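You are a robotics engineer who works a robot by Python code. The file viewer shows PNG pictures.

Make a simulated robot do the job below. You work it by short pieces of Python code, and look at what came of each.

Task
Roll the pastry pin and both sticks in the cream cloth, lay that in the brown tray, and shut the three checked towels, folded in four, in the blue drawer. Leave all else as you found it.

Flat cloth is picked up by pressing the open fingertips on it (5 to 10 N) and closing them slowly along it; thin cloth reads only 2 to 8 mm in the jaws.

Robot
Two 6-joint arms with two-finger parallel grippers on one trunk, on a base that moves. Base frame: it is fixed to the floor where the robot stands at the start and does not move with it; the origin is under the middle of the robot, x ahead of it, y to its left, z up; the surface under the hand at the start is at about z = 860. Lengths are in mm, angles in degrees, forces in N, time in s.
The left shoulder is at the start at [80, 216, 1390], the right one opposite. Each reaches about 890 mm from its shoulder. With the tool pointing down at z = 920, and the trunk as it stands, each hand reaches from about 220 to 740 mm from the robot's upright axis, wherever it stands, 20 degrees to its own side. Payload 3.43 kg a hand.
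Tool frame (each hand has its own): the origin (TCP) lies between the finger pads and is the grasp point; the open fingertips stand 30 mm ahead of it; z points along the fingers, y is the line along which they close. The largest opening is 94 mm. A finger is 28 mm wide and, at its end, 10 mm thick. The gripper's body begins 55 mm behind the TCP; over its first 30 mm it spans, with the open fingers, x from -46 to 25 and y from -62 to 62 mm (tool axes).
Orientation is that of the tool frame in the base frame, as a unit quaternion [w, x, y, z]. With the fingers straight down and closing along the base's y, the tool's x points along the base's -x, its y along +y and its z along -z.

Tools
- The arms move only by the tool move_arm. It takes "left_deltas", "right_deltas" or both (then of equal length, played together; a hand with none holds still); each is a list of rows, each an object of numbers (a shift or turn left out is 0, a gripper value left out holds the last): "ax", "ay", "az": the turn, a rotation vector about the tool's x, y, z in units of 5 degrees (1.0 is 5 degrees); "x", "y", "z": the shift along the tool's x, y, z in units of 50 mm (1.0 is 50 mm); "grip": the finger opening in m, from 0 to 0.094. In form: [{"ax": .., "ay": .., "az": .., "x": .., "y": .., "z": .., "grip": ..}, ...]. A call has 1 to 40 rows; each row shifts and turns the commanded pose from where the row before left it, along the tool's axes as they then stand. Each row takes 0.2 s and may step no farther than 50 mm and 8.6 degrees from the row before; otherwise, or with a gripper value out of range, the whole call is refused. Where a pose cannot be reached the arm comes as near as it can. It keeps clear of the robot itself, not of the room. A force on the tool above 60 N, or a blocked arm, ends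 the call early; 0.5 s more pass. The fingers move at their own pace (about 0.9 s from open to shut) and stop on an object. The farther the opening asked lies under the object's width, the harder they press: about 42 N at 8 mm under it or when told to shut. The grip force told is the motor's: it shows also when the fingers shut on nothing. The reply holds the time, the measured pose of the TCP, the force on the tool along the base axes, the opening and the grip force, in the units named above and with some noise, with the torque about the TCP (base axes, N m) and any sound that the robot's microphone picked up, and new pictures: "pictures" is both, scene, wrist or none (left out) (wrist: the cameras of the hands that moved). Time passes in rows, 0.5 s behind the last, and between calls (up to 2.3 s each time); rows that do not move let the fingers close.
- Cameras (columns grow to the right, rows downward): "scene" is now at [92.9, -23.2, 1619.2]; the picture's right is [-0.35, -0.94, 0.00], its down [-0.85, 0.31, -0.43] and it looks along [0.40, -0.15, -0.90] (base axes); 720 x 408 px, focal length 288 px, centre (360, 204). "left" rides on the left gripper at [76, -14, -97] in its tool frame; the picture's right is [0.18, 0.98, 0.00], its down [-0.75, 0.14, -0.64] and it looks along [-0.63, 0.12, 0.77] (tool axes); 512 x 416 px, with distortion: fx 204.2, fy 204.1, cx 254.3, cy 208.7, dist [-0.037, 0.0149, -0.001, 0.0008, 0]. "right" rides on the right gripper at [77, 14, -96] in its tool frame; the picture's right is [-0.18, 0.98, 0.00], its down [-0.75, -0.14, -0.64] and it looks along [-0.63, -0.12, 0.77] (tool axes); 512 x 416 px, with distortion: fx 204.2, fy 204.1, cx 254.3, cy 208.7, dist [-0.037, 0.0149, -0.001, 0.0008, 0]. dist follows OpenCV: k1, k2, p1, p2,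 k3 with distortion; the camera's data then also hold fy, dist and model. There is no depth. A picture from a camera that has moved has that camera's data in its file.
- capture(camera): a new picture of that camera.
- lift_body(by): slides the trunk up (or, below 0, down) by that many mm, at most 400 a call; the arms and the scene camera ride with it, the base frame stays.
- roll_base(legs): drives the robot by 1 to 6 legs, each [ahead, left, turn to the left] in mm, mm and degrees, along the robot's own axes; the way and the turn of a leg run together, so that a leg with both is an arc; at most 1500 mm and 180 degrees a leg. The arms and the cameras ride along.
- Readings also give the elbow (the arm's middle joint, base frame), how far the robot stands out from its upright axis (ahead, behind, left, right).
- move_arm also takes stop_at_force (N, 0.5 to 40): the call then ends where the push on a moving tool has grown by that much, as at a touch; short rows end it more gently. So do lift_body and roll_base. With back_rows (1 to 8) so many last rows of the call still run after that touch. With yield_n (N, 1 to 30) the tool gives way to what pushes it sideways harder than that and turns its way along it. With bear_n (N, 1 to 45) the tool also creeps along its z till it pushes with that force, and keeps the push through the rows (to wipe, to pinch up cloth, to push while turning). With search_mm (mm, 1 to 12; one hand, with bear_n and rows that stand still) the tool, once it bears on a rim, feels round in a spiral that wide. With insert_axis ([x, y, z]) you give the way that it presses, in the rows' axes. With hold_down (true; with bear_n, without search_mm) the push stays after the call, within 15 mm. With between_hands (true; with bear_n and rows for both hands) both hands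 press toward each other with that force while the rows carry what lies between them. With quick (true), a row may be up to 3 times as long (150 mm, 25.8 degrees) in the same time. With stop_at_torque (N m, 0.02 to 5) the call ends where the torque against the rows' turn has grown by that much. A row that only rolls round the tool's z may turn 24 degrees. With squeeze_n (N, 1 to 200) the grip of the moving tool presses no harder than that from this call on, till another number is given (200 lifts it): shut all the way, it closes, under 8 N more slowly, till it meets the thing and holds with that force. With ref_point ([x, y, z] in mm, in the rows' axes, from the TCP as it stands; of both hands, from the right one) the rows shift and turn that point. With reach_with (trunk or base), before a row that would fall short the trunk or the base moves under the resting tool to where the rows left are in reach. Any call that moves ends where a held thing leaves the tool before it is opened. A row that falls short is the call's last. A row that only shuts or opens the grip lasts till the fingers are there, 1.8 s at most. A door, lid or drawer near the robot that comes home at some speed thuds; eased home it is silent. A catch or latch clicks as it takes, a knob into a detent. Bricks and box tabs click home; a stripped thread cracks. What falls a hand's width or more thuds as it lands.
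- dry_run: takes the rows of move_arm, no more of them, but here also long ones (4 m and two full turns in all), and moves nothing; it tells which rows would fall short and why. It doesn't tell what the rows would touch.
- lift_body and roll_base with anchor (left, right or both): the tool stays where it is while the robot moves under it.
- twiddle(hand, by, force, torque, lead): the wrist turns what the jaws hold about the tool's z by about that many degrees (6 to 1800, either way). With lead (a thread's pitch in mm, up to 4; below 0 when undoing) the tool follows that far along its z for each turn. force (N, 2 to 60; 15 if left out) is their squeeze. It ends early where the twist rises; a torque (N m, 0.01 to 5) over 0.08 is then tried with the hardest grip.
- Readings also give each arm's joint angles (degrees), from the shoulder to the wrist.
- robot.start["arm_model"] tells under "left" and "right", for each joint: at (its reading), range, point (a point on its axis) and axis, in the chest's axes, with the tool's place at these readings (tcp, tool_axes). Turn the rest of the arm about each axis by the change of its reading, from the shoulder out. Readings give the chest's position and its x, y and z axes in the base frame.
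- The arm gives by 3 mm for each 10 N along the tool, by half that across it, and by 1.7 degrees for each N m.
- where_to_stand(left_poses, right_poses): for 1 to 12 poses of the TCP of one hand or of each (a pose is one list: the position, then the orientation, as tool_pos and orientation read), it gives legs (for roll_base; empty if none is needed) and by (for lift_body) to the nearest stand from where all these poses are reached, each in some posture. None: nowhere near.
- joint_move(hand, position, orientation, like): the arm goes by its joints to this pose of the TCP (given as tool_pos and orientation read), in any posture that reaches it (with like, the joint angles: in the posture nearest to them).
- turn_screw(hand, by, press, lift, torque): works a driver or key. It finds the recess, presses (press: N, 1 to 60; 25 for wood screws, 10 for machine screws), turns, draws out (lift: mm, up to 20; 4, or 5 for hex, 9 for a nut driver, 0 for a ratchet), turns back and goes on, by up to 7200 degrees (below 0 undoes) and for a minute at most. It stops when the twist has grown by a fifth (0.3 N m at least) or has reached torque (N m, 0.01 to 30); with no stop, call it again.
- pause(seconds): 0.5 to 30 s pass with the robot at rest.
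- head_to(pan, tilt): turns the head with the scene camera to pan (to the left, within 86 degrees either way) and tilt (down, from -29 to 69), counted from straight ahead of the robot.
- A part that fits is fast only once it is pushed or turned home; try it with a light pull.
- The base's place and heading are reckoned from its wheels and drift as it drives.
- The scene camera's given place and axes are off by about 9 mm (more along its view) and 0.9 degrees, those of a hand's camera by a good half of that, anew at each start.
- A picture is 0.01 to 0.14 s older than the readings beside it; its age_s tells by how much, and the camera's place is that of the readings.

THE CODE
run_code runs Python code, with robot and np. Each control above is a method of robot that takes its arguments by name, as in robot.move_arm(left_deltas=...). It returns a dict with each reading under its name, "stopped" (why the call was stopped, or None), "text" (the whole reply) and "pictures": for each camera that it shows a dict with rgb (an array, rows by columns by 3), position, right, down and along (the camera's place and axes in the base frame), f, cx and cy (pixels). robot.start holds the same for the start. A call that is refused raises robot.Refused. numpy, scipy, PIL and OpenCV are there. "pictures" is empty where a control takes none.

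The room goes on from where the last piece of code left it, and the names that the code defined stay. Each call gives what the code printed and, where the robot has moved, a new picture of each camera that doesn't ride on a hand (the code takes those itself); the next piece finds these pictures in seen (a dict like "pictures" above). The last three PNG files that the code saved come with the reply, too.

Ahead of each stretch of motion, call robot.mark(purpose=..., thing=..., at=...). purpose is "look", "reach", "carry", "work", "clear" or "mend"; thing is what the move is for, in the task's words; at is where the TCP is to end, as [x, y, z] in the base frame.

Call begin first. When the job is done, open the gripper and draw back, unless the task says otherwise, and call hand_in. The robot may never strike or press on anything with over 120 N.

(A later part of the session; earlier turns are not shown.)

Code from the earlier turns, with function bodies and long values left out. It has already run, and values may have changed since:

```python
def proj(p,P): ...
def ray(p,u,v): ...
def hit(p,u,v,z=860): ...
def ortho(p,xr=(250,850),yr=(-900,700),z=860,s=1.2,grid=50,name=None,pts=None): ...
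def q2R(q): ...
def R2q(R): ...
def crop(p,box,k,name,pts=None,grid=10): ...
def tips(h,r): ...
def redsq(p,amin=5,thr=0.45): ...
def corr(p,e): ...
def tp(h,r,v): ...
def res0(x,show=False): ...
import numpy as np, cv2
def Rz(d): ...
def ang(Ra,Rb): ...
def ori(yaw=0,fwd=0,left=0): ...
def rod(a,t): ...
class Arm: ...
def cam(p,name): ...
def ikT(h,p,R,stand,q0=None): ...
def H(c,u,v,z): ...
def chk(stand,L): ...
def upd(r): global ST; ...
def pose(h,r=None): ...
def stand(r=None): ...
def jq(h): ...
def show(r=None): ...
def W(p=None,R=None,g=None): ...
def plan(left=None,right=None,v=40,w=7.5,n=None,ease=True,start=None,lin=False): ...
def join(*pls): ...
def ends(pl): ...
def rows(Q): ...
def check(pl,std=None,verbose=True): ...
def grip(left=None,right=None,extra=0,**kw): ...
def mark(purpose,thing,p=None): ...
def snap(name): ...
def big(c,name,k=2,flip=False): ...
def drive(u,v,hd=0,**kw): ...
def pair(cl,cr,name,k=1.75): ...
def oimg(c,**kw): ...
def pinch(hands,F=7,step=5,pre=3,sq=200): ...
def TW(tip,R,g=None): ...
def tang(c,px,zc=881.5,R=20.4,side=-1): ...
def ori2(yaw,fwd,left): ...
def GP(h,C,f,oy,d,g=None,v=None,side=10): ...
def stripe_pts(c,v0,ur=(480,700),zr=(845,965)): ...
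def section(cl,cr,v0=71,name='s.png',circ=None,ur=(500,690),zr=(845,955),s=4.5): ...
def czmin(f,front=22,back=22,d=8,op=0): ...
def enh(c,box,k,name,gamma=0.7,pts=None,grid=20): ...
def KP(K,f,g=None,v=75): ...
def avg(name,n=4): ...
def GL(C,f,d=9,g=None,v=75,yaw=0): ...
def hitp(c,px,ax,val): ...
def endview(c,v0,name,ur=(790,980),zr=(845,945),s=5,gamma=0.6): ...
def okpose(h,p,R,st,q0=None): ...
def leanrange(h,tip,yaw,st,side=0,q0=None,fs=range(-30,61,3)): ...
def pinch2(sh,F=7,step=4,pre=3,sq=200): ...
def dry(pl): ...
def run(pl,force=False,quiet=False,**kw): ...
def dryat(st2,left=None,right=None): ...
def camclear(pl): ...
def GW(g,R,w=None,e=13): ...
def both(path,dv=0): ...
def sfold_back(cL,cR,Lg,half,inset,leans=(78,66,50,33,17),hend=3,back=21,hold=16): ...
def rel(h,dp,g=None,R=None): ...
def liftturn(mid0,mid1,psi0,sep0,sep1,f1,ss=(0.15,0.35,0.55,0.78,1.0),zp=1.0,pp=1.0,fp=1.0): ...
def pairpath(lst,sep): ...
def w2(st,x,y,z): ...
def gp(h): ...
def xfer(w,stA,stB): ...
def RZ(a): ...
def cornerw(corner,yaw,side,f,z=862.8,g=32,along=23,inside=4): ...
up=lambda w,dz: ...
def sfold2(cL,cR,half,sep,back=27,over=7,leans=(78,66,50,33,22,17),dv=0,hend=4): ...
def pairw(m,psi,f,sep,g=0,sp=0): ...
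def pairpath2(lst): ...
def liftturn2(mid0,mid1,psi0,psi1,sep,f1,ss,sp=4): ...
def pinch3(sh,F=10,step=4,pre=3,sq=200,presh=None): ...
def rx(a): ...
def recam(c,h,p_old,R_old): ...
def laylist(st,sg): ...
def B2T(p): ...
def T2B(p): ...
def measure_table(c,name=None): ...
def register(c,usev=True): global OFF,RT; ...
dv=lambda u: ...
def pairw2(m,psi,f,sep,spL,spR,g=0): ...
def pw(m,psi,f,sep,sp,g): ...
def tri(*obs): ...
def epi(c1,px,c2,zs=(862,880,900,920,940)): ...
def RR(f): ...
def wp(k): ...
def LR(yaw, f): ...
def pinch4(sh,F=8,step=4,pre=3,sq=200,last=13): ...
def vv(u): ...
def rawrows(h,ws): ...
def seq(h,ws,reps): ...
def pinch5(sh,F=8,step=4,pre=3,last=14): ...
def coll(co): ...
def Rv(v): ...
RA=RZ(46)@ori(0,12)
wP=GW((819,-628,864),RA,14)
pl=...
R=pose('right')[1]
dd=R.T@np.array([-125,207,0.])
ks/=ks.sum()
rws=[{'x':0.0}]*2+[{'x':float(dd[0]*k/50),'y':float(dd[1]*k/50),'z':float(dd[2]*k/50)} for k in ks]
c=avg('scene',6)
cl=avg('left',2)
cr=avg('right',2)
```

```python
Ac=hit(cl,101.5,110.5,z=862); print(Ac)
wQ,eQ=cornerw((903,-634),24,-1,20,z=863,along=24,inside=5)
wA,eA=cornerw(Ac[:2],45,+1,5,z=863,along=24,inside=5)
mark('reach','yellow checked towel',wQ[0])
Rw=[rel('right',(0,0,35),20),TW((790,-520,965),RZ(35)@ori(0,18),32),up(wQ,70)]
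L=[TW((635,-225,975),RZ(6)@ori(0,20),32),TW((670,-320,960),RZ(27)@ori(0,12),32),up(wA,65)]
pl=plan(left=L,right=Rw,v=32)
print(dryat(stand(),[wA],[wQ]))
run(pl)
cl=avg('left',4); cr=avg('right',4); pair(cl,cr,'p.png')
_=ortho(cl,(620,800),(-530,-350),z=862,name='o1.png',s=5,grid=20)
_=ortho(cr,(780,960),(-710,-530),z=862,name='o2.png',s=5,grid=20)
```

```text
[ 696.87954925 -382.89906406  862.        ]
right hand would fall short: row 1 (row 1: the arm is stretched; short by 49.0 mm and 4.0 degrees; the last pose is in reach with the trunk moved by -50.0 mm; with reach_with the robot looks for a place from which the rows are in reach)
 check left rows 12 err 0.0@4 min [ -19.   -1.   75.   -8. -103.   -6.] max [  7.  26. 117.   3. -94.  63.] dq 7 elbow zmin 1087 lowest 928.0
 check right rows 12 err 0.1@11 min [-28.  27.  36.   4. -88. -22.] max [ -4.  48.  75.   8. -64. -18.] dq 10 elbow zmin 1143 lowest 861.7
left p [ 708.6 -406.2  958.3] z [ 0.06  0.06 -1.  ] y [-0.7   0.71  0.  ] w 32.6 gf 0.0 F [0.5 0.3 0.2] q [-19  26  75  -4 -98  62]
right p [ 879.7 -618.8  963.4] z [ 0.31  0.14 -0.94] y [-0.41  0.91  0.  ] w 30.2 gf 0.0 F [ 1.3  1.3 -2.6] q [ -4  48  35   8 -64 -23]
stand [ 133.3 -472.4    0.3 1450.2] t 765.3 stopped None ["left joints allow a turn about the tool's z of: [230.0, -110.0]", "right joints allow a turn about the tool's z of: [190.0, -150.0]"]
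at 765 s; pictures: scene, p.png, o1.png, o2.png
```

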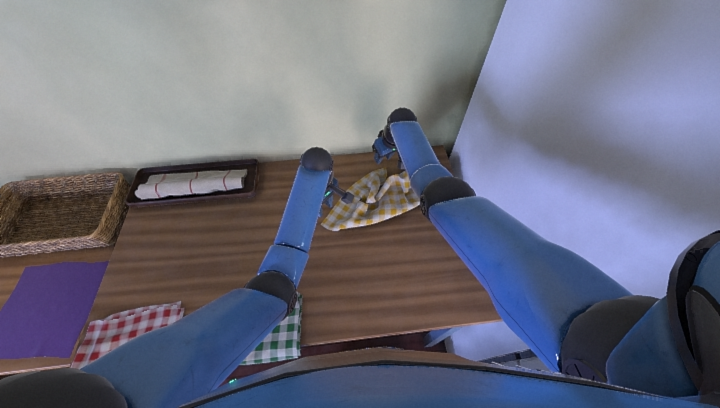

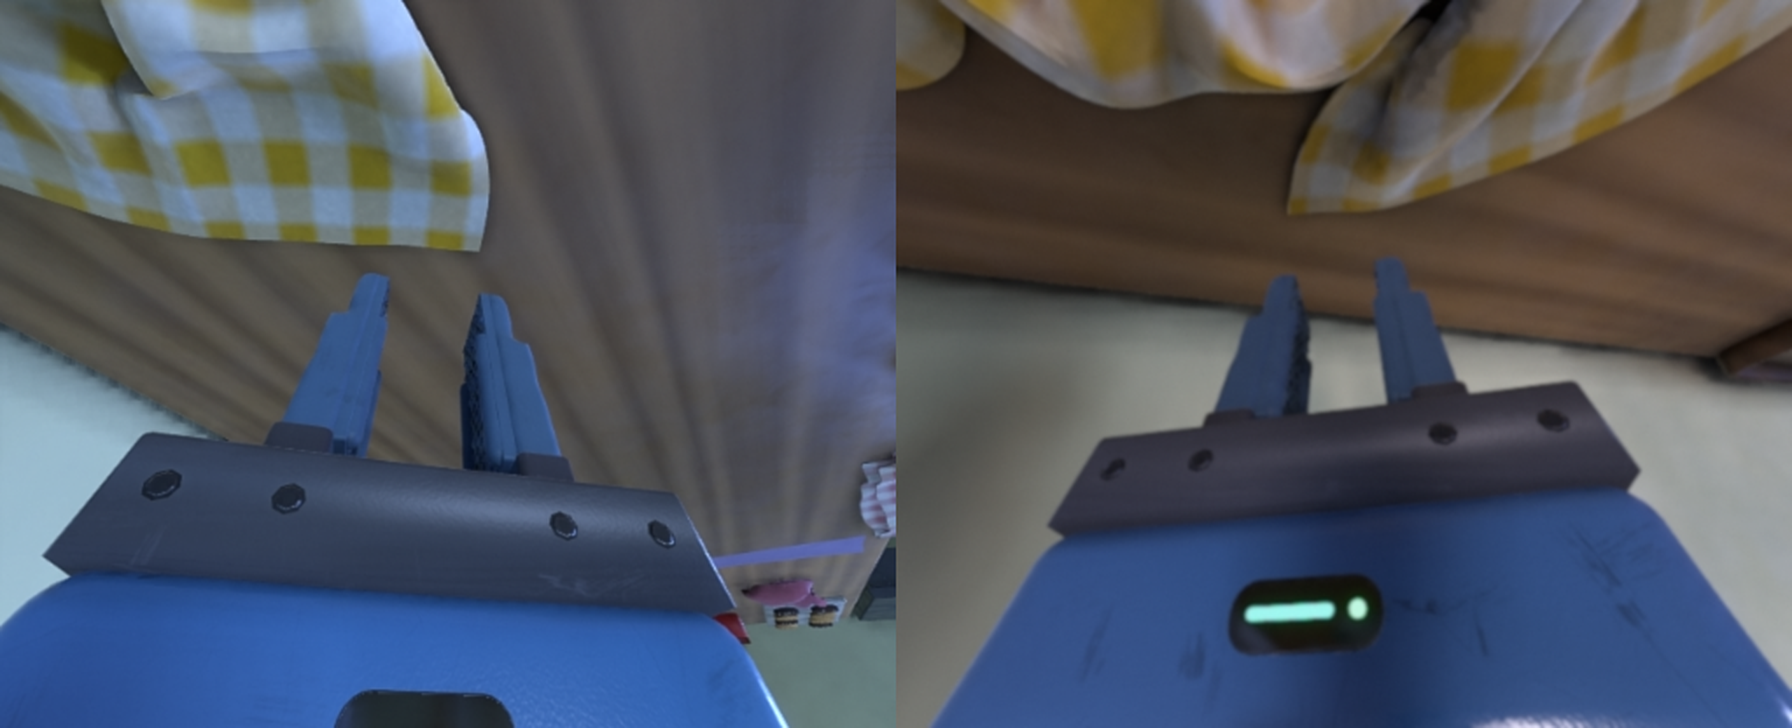

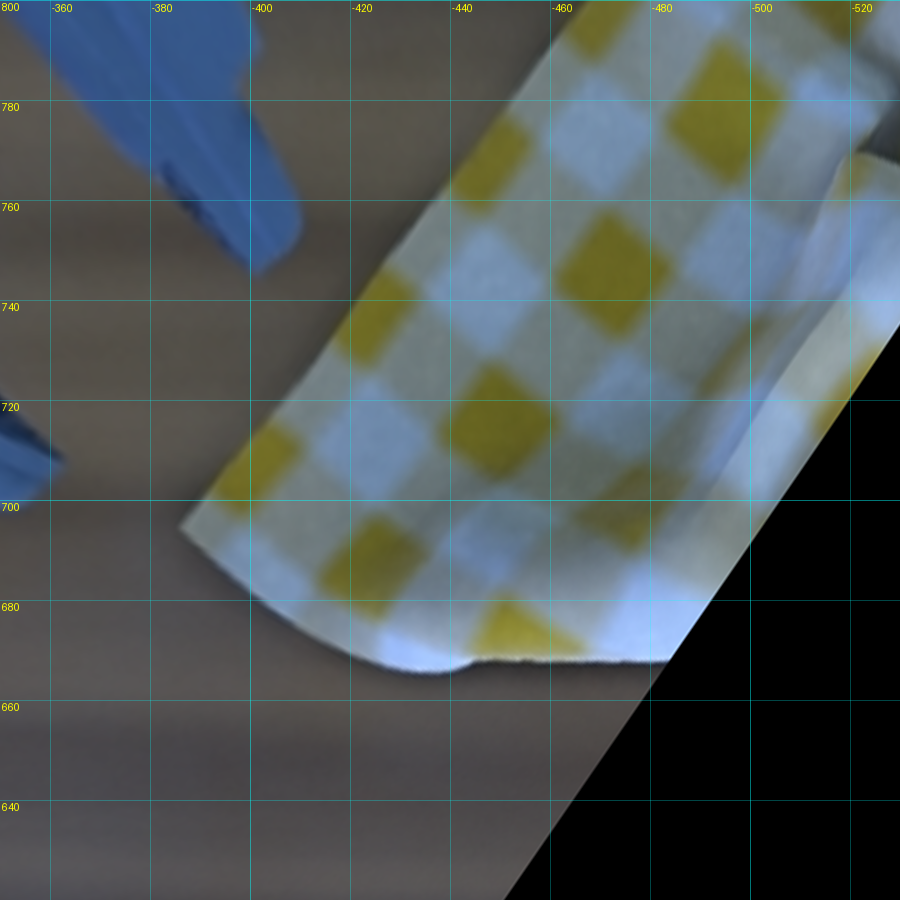

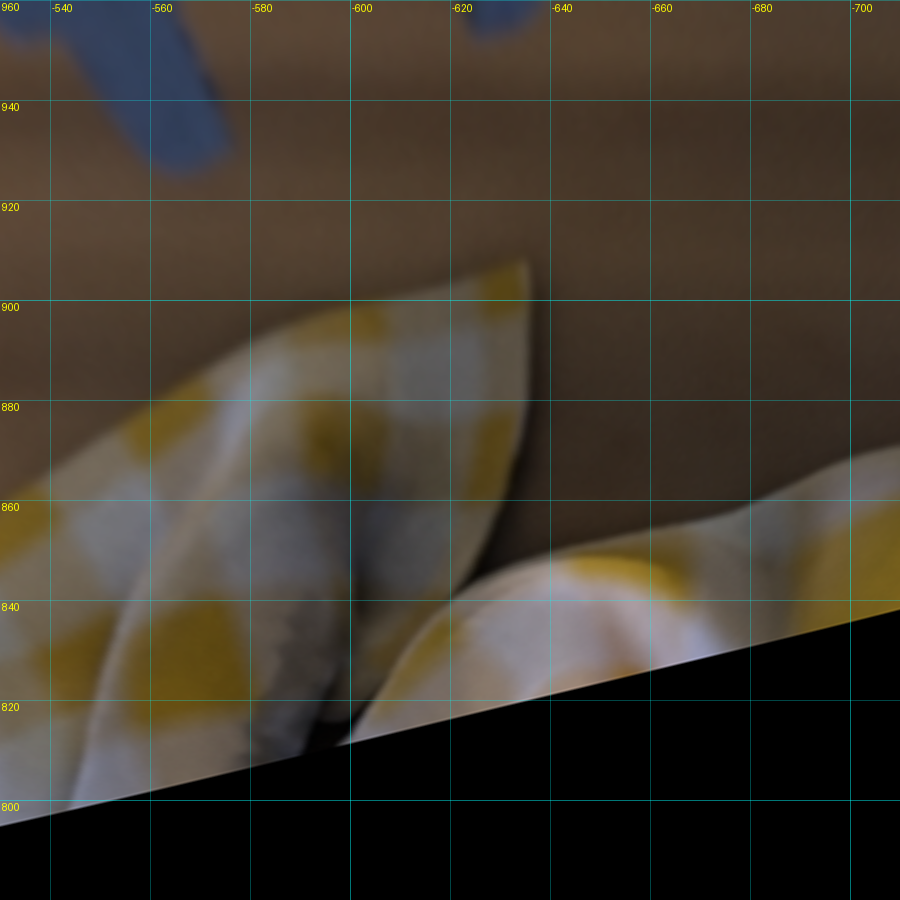

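```python
wQ,eQ=cornerw((907.5,-635),14,-1,20,z=863,along=24,inside=3)
wA,eA=cornerw((695,-386.5),51,+1,5,z=863,along=24,inside=5)
upd(robot.lift_body(by=-48)); show()
wQ=W(wQ[0],wQ[1],33); wA=W(wA[0],wA[1],33)
run(plan(left=[up(wA,10),wA],right=[up(wQ,12),wQ],v=10,w=5))
pinch5({'left':-12*eA,'right':12*eQ},F=8)
cl=avg('left',3); cr=avg('right',3); pair(cl,cr,'p.png')
```

```text
left p [ 708.8 -406.3  910.8] z [ 0.06  0.06 -1.  ] y [-0.7   0.71  0.  ] w 32.6 gf 0.0 F [-0.4 -0.3 -1.8] q [-19  26  75  -4 -99  62]
right p [ 879.3 -618.7  915.6] z [ 0.31  0.14 -0.94] y [-0.41  0.91  0.  ] w 30.2 gf 0.0 F [ 0.1  1.5 -2.3] q [ -4  48  35   8 -64 -23]
stand [ 132.7 -472.4    0.3 1401.9] t 766.5 stopped None []
 check left rows 5 err 0.1@4 min [-19.  26.  71.  -5. -98.  62.] max [-19.  26.  74.  -4. -96.  69.] dq 3 elbow zmin 1093 lowest 863.0
 check right rows 5 err 1.6@5 min [ -5.  48.  12.   4. -64. -23.] max [ -3.  57.  35.   8. -49. -10.] dq 7 elbow zmin 1187 lowest 863.0
Traceback (most recent call last):
  File "code270", line 6, in <module>
    run(plan(left=[up(wA,10),wA],right=[up(wQ,12),wQ],v=10,w=5))
    ~~~^^^^^^^^^^^^^^^^^^^^^^^^^^^^^^^^^^^^^^^^^^^^^^^^^^^^^^^^^
  File "code95", line 7, in run
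    return _run0(pl,force=force,quiet=quiet,**kw)
RuntimeError: out of reach
at 767 s; pictures: scene
```

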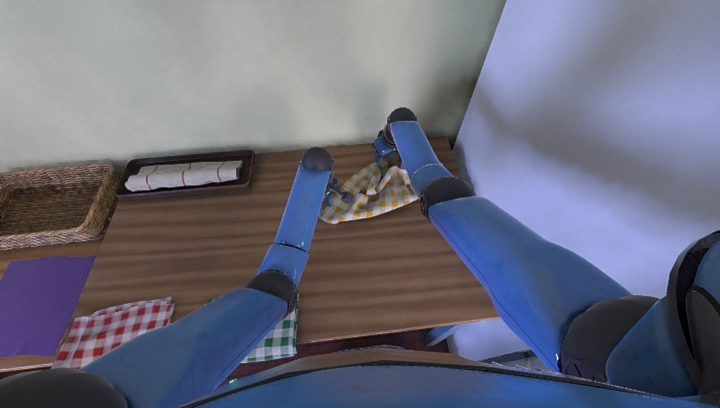

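```python
upd(robot.lift_body(by=-30,anchor='both')); show()
run(plan(left=[up(wA,10),wA],right=[up(wQ,12),wQ],v=10,w=5))
pinch5({'left':-12*eA,'right':12*eQ},F=8)
cl=avg('left',3); cr=avg('right',3); pair(cl,cr,'p.png')
```

```text
left p [ 709.  -406.2  911.3] z [ 0.06  0.06 -1.  ] y [-0.7   0.71  0.  ] w 32.6 gf 0.0 F [-1.3 -0.  -2.2] q [ -19   27   79   -4 -104   62]
right p [ 879.9 -618.8  915.2] z [ 0.31  0.14 -0.94] y [-0.41  0.91  0.  ] w 30.2 gf 0.0 F [ 0.2  1.9 -2.4] q [ -4  46  44   8 -71 -22]
stand [ 133.  -472.4    0.3 1372.1] t 767.7 stopped None []
 check left rows 5 err 0.1@4 min [ -19.   27.   76.   -5. -104.   62.] max [ -19.   27.   79.   -4. -101.   69.] dq 3 elbow zmin 1065 lowest 863.0
 check right rows 5 err 0.2@5 min [ -5.  46.  34.   3. -71. -22.] max [ -3.  49.  43.   7. -63. -10.] dq 6 elbow zmin 1148 lowest 863.0
left p [ 709.1 -407.1  893.3] z [ 0.05  0.07 -1.  ] y [-0.78  0.63  0.  ] w 32.6 gf 0.0 F [ 0.2 -0.   0.4] q [ -19   27   76   -5 -101   69]
right p [ 889.  -614.9  895.4] z [ 0.33  0.08 -0.94] y [-0.24  0.97 -0.  ] w 32.4 gf 0.1 F [ 1.3  1.3 -2.8] q [ -5  49  34   3 -63  -9]
stand [ 133.1 -472.4    0.3 1372.1] t 769.3 stopped None ["left joints allow a turn about the tool's z of: [240.0, -100.0]", "right joints allow a turn about the tool's z of: [180.0, -160.0]"]
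left p [ 716.1 -413.2  892.3] z [ 0.06  0.06 -1.  ] y [-0.78  0.63 -0.01] w 2.6 gf 17.2 F [-1.6  0.9  6. ] q [-19  28  73  -5 -99  69]
right p [ 890.7 -602.8  894.2] z [ 0.34  0.08 -0.94] y [-0.24  0.97 -0.  ] w 2.2 gf 8.3 F [0.8 0.9 7.7] q [ -6  52  29   3 -60  -8]
stand [ 129.9 -472.     0.3 1372.2] t 776.5 stopped None ["left joints allow a turn about the tool's z of: [240.0, -100.0]", "right joints allow a turn about the tool's z of: [180.0, -160.0]"]
at 777 s; pictures: scene, p.png
```

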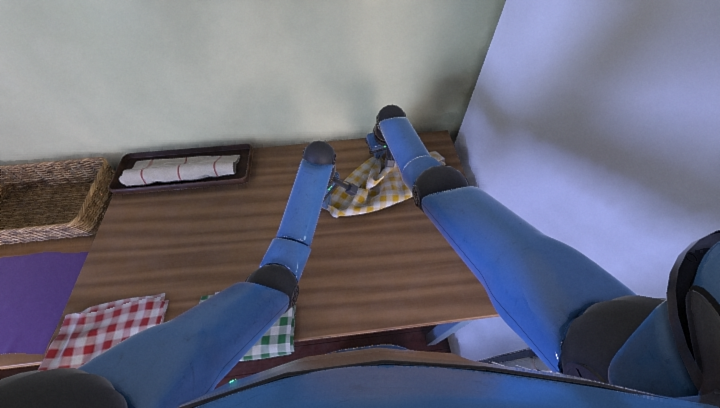

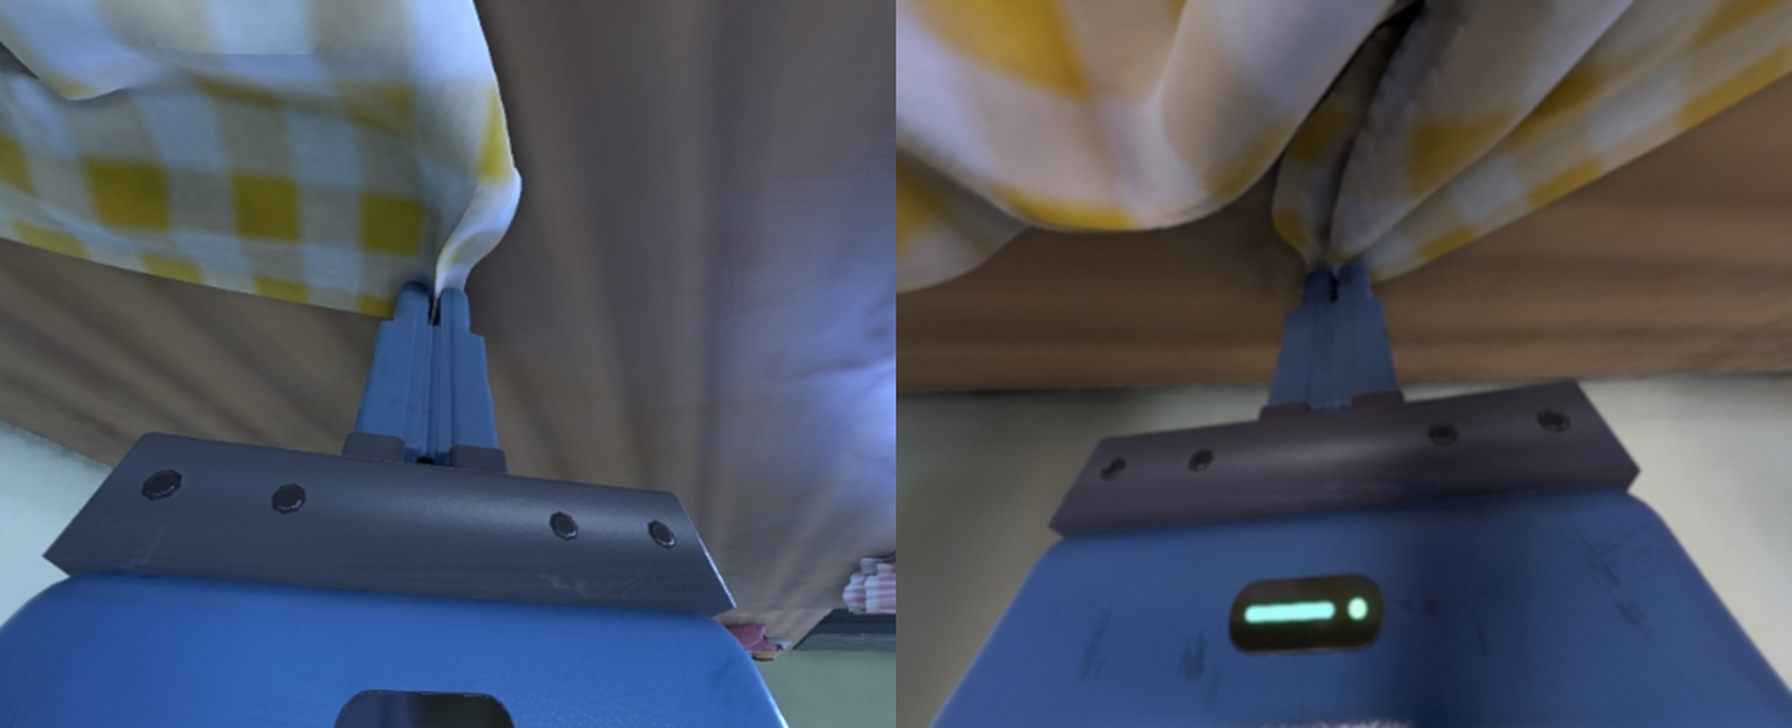

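```python
r=robot.capture(camera='left'); print([k for k in r.keys()]); print(r['text'][:600])
r=robot.pause(seconds=0.5); print({k:r[k] for k in r if 'width' in k or 'gripper' in k})
upd(r); show()
```

```text
['stopped', 'text', 'taken', 'pictures']
taken
{'left_width': 2.6, 'left_gripper_force': 16.8, 'right_width': 2.2, 'right_gripper_force': 8.1}
left p [ 716.1 -413.2  892.3] z [ 0.06  0.06 -1.  ] y [-0.78  0.63 -0.01] w 2.6 gf 16.8 F [-1.5  0.7  6. ] q [-19  28  73  -5 -99  69]
right p [ 890.7 -602.8  894.2] z [ 0.34  0.08 -0.94] y [-0.24  0.97 -0.  ] w 2.2 gf 8.1 F [0.8 1.  7.6] q [ -6  52  29   3 -60  -8]
stand [ 129.9 -472.     0.3 1372.2] t 777.0 stopped None []
at 777 s; pictures: scene
```

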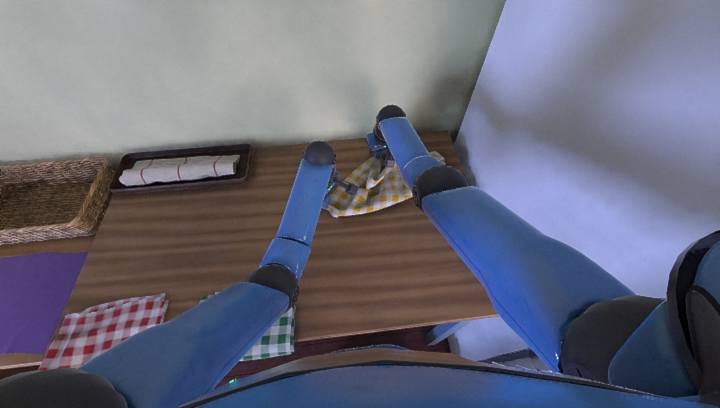

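```python
gL=gp('left'); gR=gp('right'); m=(gL+gR)/2; ee=gL-gR; psi0=np.degrees(np.arctan2(-ee[0],ee[1])); sep0=np.linalg.norm(ee[:2]); print(m,psi0,sep0)
mark('work','yellow checked towel',(845,-525,1385))
upd(robot.lift_body(by=78)); show()
sepY=sep0-6
lst=[((815,-505,1060),28,32,sepY),((835,-515,1230),10,62,sepY),((845,-525,1350),-2,81,sepY),((845,-525,1385),-5,85,sepY)]
Lw,Rw=pairpath2(lst)
pl=plan(left=Lw,right=Rw,v=32,w=7.5)
run(pl)
c=avg('scene',4); big(c,'s.png',2)
cl=avg('left',3); cr=avg('right',3); pair(cl,cr,'p.png')
```

```text
[ 799.38793159 -512.35971342  861.42103342] 44.583417302859395 255.20230831977253
left p [ 716.7 -413.2  964.5] z [ 0.06  0.07 -1.  ] y [-0.78  0.63 -0.  ] w 2.6 gf 17.1 F [-1.  -0.6 -1.4] q [-19  28  72  -5 -99  69]
right p [ 889.  -603.7  964.3] z [ 0.33  0.08 -0.94] y [-0.24  0.97 -0.  ] w 2.2 gf 8.7 F [ 1.6  1.2 -2.8] q [ -6  51  28   3 -60  -8]
stand [ 132.8 -472.3    0.3 1450.2] t 778.5 stopped None []
 check left rows 17 err 0.0@13 min [ -24.   26.   72.  -30. -100.    7.] max [-17.  34. 114.  -5. -64.  69.] dq 6 elbow zmin 1139 lowest 933.4
 check right rows 17 err 0.1@2 min [ -8.  27.  28. -15. -83. -24.] max [ -0.  51. 122.  14. -59.   7.] dq 10 elbow zmin 1144 lowest 931.7
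left p [ 828.  -398.2 1401.3] z [ 0.99 -0.08 -0.09] y [0.08 1.   0.  ] w 2.4 gf 17.4 F [ 0.6  1.8 -4.5] q [-17  34 114 -14 -64   7]
right p [ 805.4 -647.  1400.5] z [ 0.99 -0.08 -0.09] y [0.08 1.   0.  ] w 2.2 gf 7.8 F [-0.8 -0.4 -9.5] q [ -8  30 123 -14 -68   7]
stand [ 133.2 -472.1    0.3 1450.1] t 782.4 stopped None ["left joints allow a turn about the tool's z of: [180.0, -160.0]", "right joints allow a turn about the tool's z of: [160.0, -170.0]"]
at 783 s; pictures: scene, s.png, p.png
```

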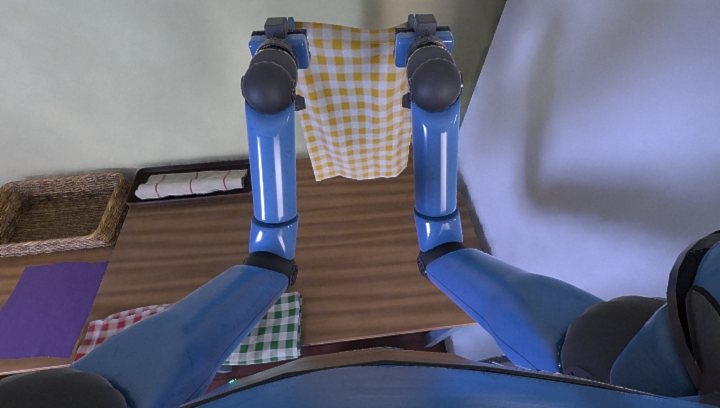

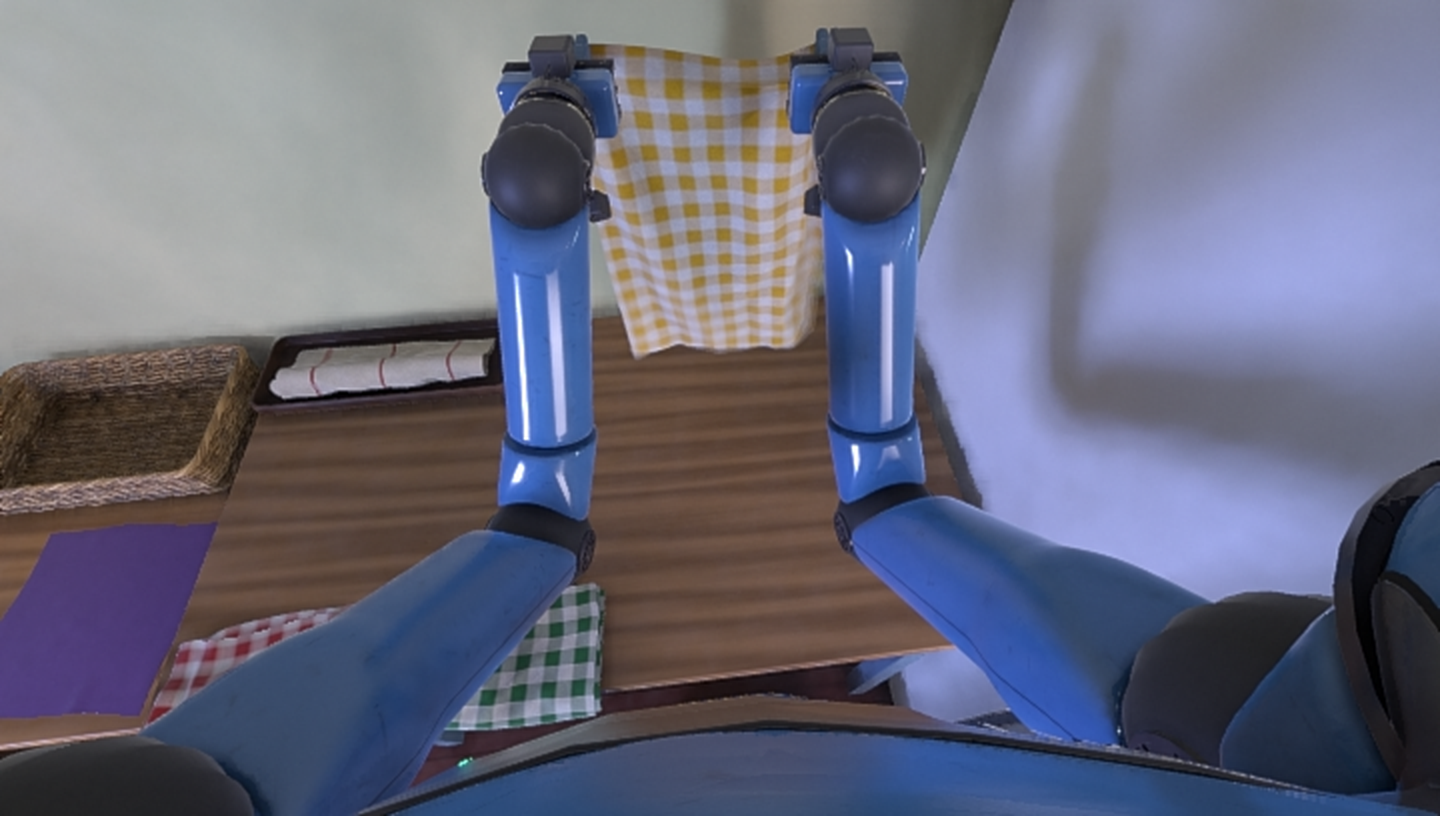

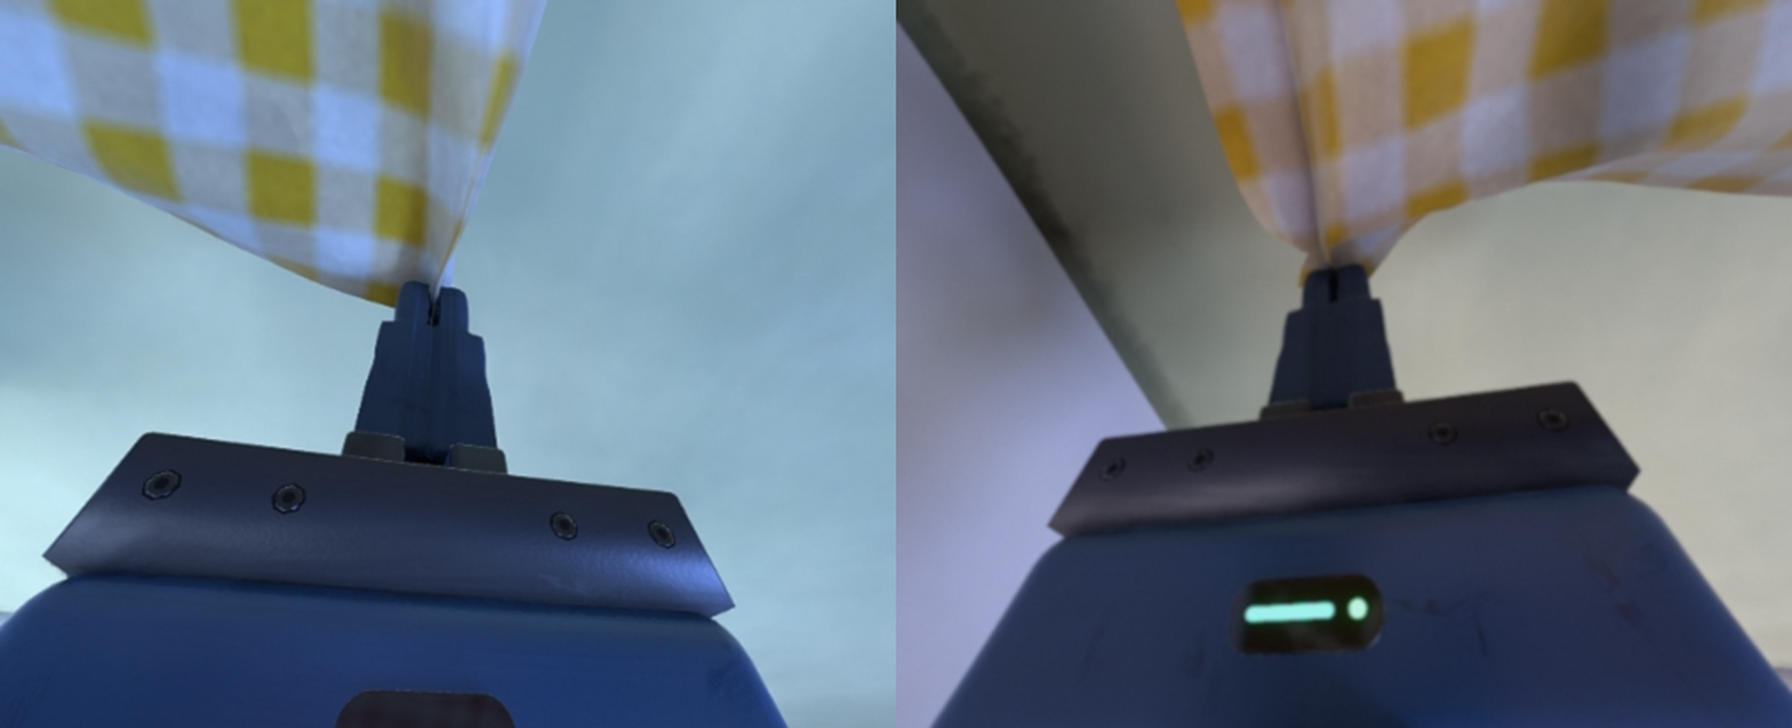

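```python
mark('work','yellow checked towel',(477,-502,1122))
drive(37,-472,0)
sepY=257; psi=-5
def vv(u): return -526+np.tan(np.radians(-psi))*(750-u)
lst=[((u,vv(u),z),psi,f,sepY) for u,z,f in [(748,1372,85),(733,1345,85),(680,1310,84),(590,1233,80),(480,1120,74)]]
Lw,Rw=pairpath2(lst)
pl=plan(left=Lw,right=Rw,v=24)
r=run(pl)
print([l for l in ST['text'].split('\n') if 'stands' in l or 'elbow' in l] if 'text' in ST else ST.keys())
c=avg('scene',6); big(c,'s.png',2)
_=ortho(c,(400,850),(-800,-250),z=862,name='o.png',s=2.5,grid=50)
```

```text
left p [ 724.9 -401.  1405.1] z [ 0.99 -0.08 -0.09] y [0.08 1.   0.  ] w 2.4 gf 16.7 F [ 1.5 -0.6 -1.3] q [-17  34 114 -14 -64   7]
right p [ 701.4 -649.7 1403.9] z [ 0.99 -0.08 -0.08] y [0.08 1.   0.  ] w 2.2 gf 8.2 F [-0.3 -2.  -6. ] q [ -8  30 123 -14 -68   6]
stand [  29.6 -472.     0.1 1450.2] t 784.9 stopped None []
 check left rows 18 err 0.0@16 min [-32. -25. 114. -36. -64.   7.] max [-16.  34. 139. -13. -47.  34.] dq 4 elbow zmin 1086 lowest 1071.4
 check right rows 18 err 0.2@1 min [-29. -31. 121. -45. -68.   6.] max [ -8.  30. 143. -14. -50.  43.] dq 5 elbow zmin 1086 lowest 1071.4
left p [ 470.3 -371.5 1138.9] z [ 0.96 -0.08 -0.28] y [0.09 1.   0.  ] w 2.4 gf 16.8 F [ 0.5 -1.7 -2.1] q [-32 -25 138 -36 -47  34]
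right p [ 447.9 -628.6 1138.5] z [ 0.96 -0.08 -0.28] y [0.09 1.   0.  ] w 2.2 gf 8.2 F [-0.8 -0.1 -5.5] q [-29 -31 141 -45 -49  44]
stand [  35.4 -472.     0.1 1450.2] t 789.0 stopped None ["left joints allow a turn about the tool's z of: [200.0, -130.0]", "right joints allow a turn about the tool's z of: [130.0, -210.0]"]
['left_elbow: [53.0, -181.0, 1106.0]', 'right_elbow: [88.0, -751.0, 1121.0]', 'stands out: [470.0, 380.0, 350.0, 360.0]']
at 789 s; pictures: scene, s.png, o.png
```

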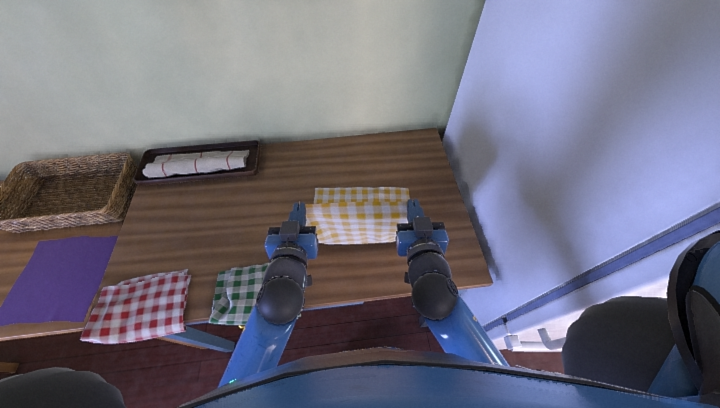

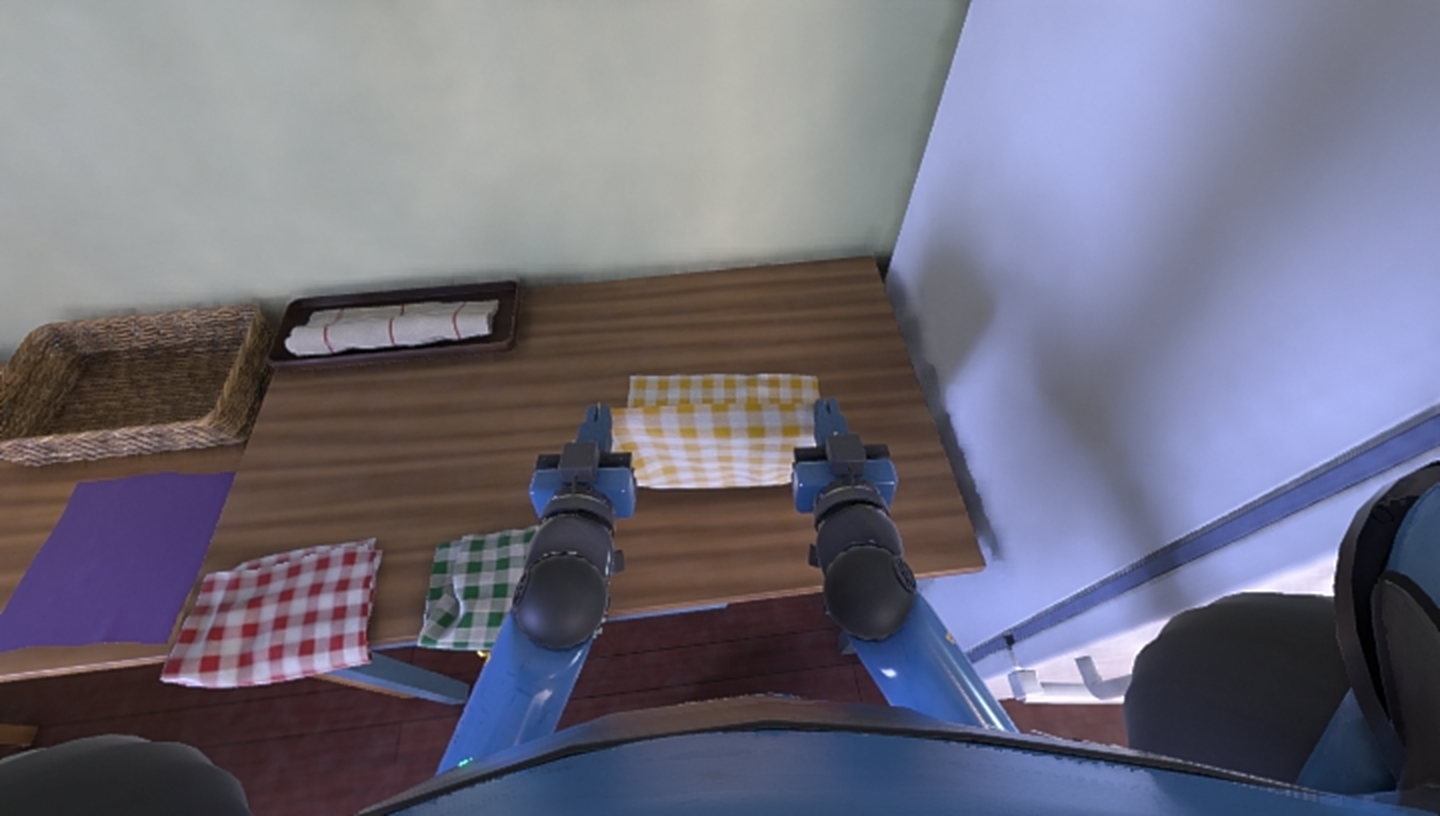

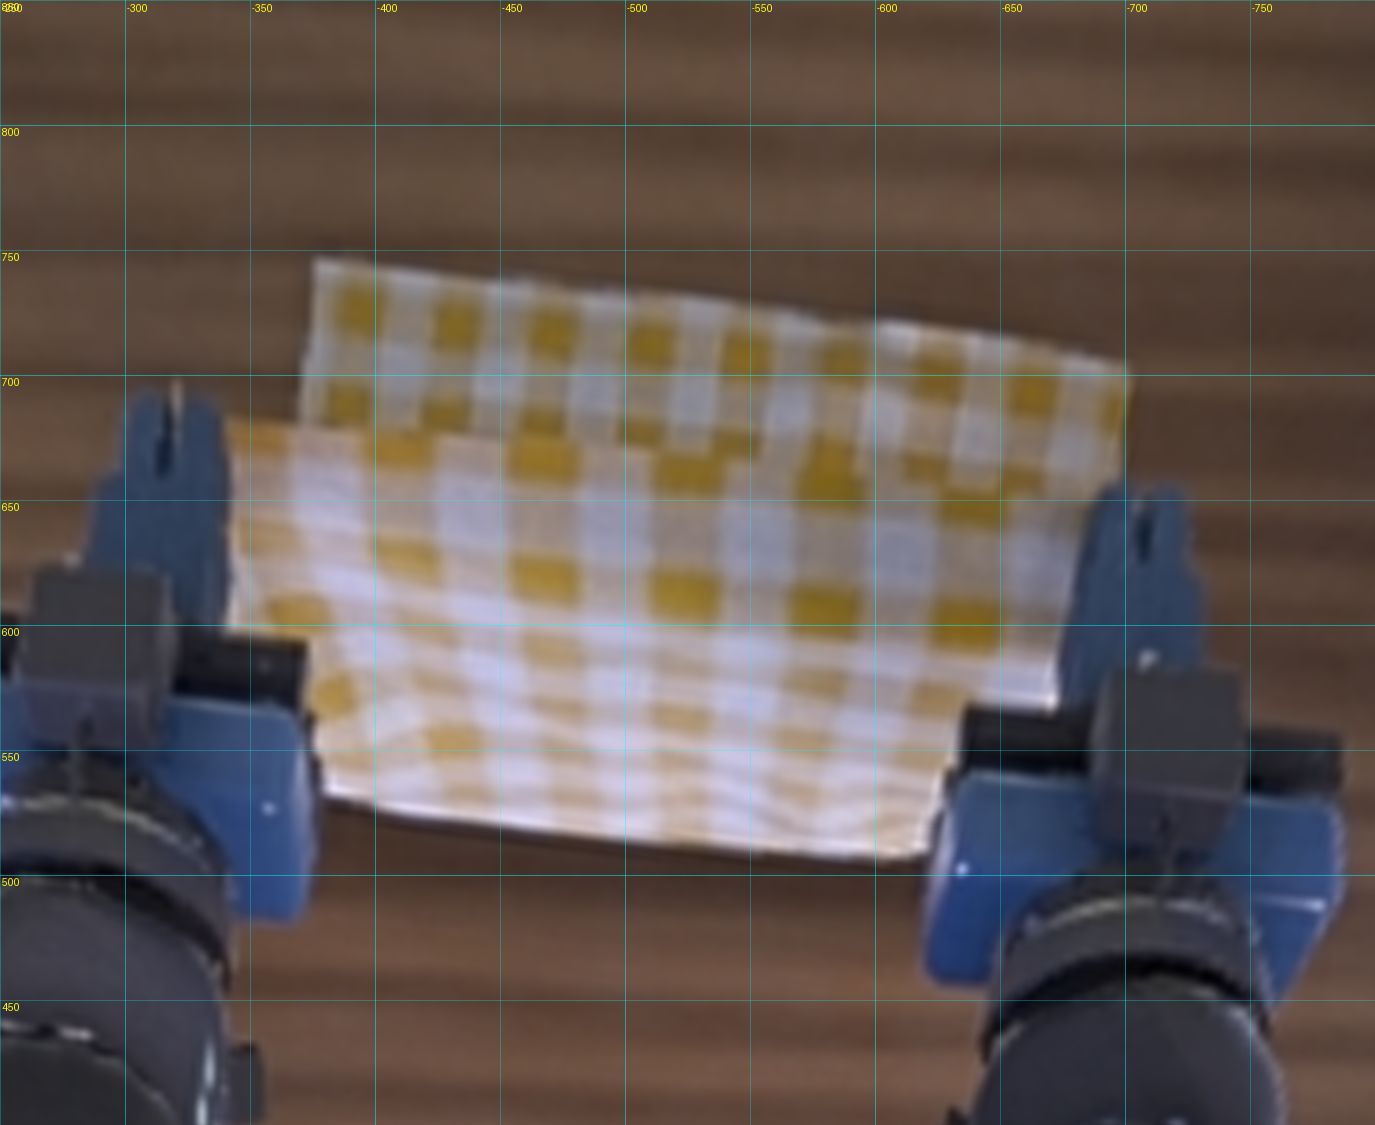

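```python
lst,e2,d2=sfold2((747,-375),(705.5,-703),243,sepY,dv=-1,back=22,over=5,leans=(74,64,50,33,22,17))
for l in lst: print(np.round(l[0]),round(l[1],1),l[2])
Lw,Rw=pairpath2(lst[1:])
mark('work','yellow checked towel',lst[-1][0])
pl=plan(left=Lw,right=Rw,v=22); print(camclear(pl))
run(pl)
c=avg('scene',6)
_=ortho(c,(400,850),(-800,-250),z=862,name='o.png',s=2.5,grid=50)
cl=avg('left',2); cr=avg('right',2); pair(cl,cr,'p.png')
```

```text
[ 485. -509. 1096.] -7.2 74
[ 540. -516. 1039.] -7.2 64
[ 595. -523.  982.] -7.2 50
[ 649. -530.  926.] -7.2 33
[ 709. -538.  881.] -7.2 22
[ 704. -537.  865.] -7.2 17
108.03128660977313
 check left rows 18 err 0.1@1 min [-32. -25.  35. -36. -67.   9.] max [-15.  42. 138.  -3. -45.  34.] dq 11 elbow zmin 1086 lowest 865.0
 check right rows 18 err 0.1@1 min [-29. -31.  59. -45. -71.  11.] max [ -3.  28. 141.  -3. -48.  44.] dq 8 elbow zmin 1086 lowest 865.0
left p [ 723.5 -411.5  896.7] z [ 0.29 -0.04 -0.96] y [ 0.12  0.99 -0.  ] w 2.4 gf 17.4 F [ 0.8  0.2 -0.1] q [-15  42  34  -2 -59   9]
right p [ 690.9 -666.   897.3] z [ 0.29 -0.04 -0.96] y [ 0.13  0.99 -0.  ] w 2.2 gf 8.3 F [ 3.   2.7 -3.3] q [ -3  28  59  -3 -70  11]
stand [  35.3 -472.     0.1 1450.2] t 793.5 stopped None ["left joints allow a turn about the tool's z of: [180.0, -160.0]", "right joints allow a turn about the tool's z of: [160.0, -180.0]"]
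at 794 s; pictures: scene, o.png, p.png
```

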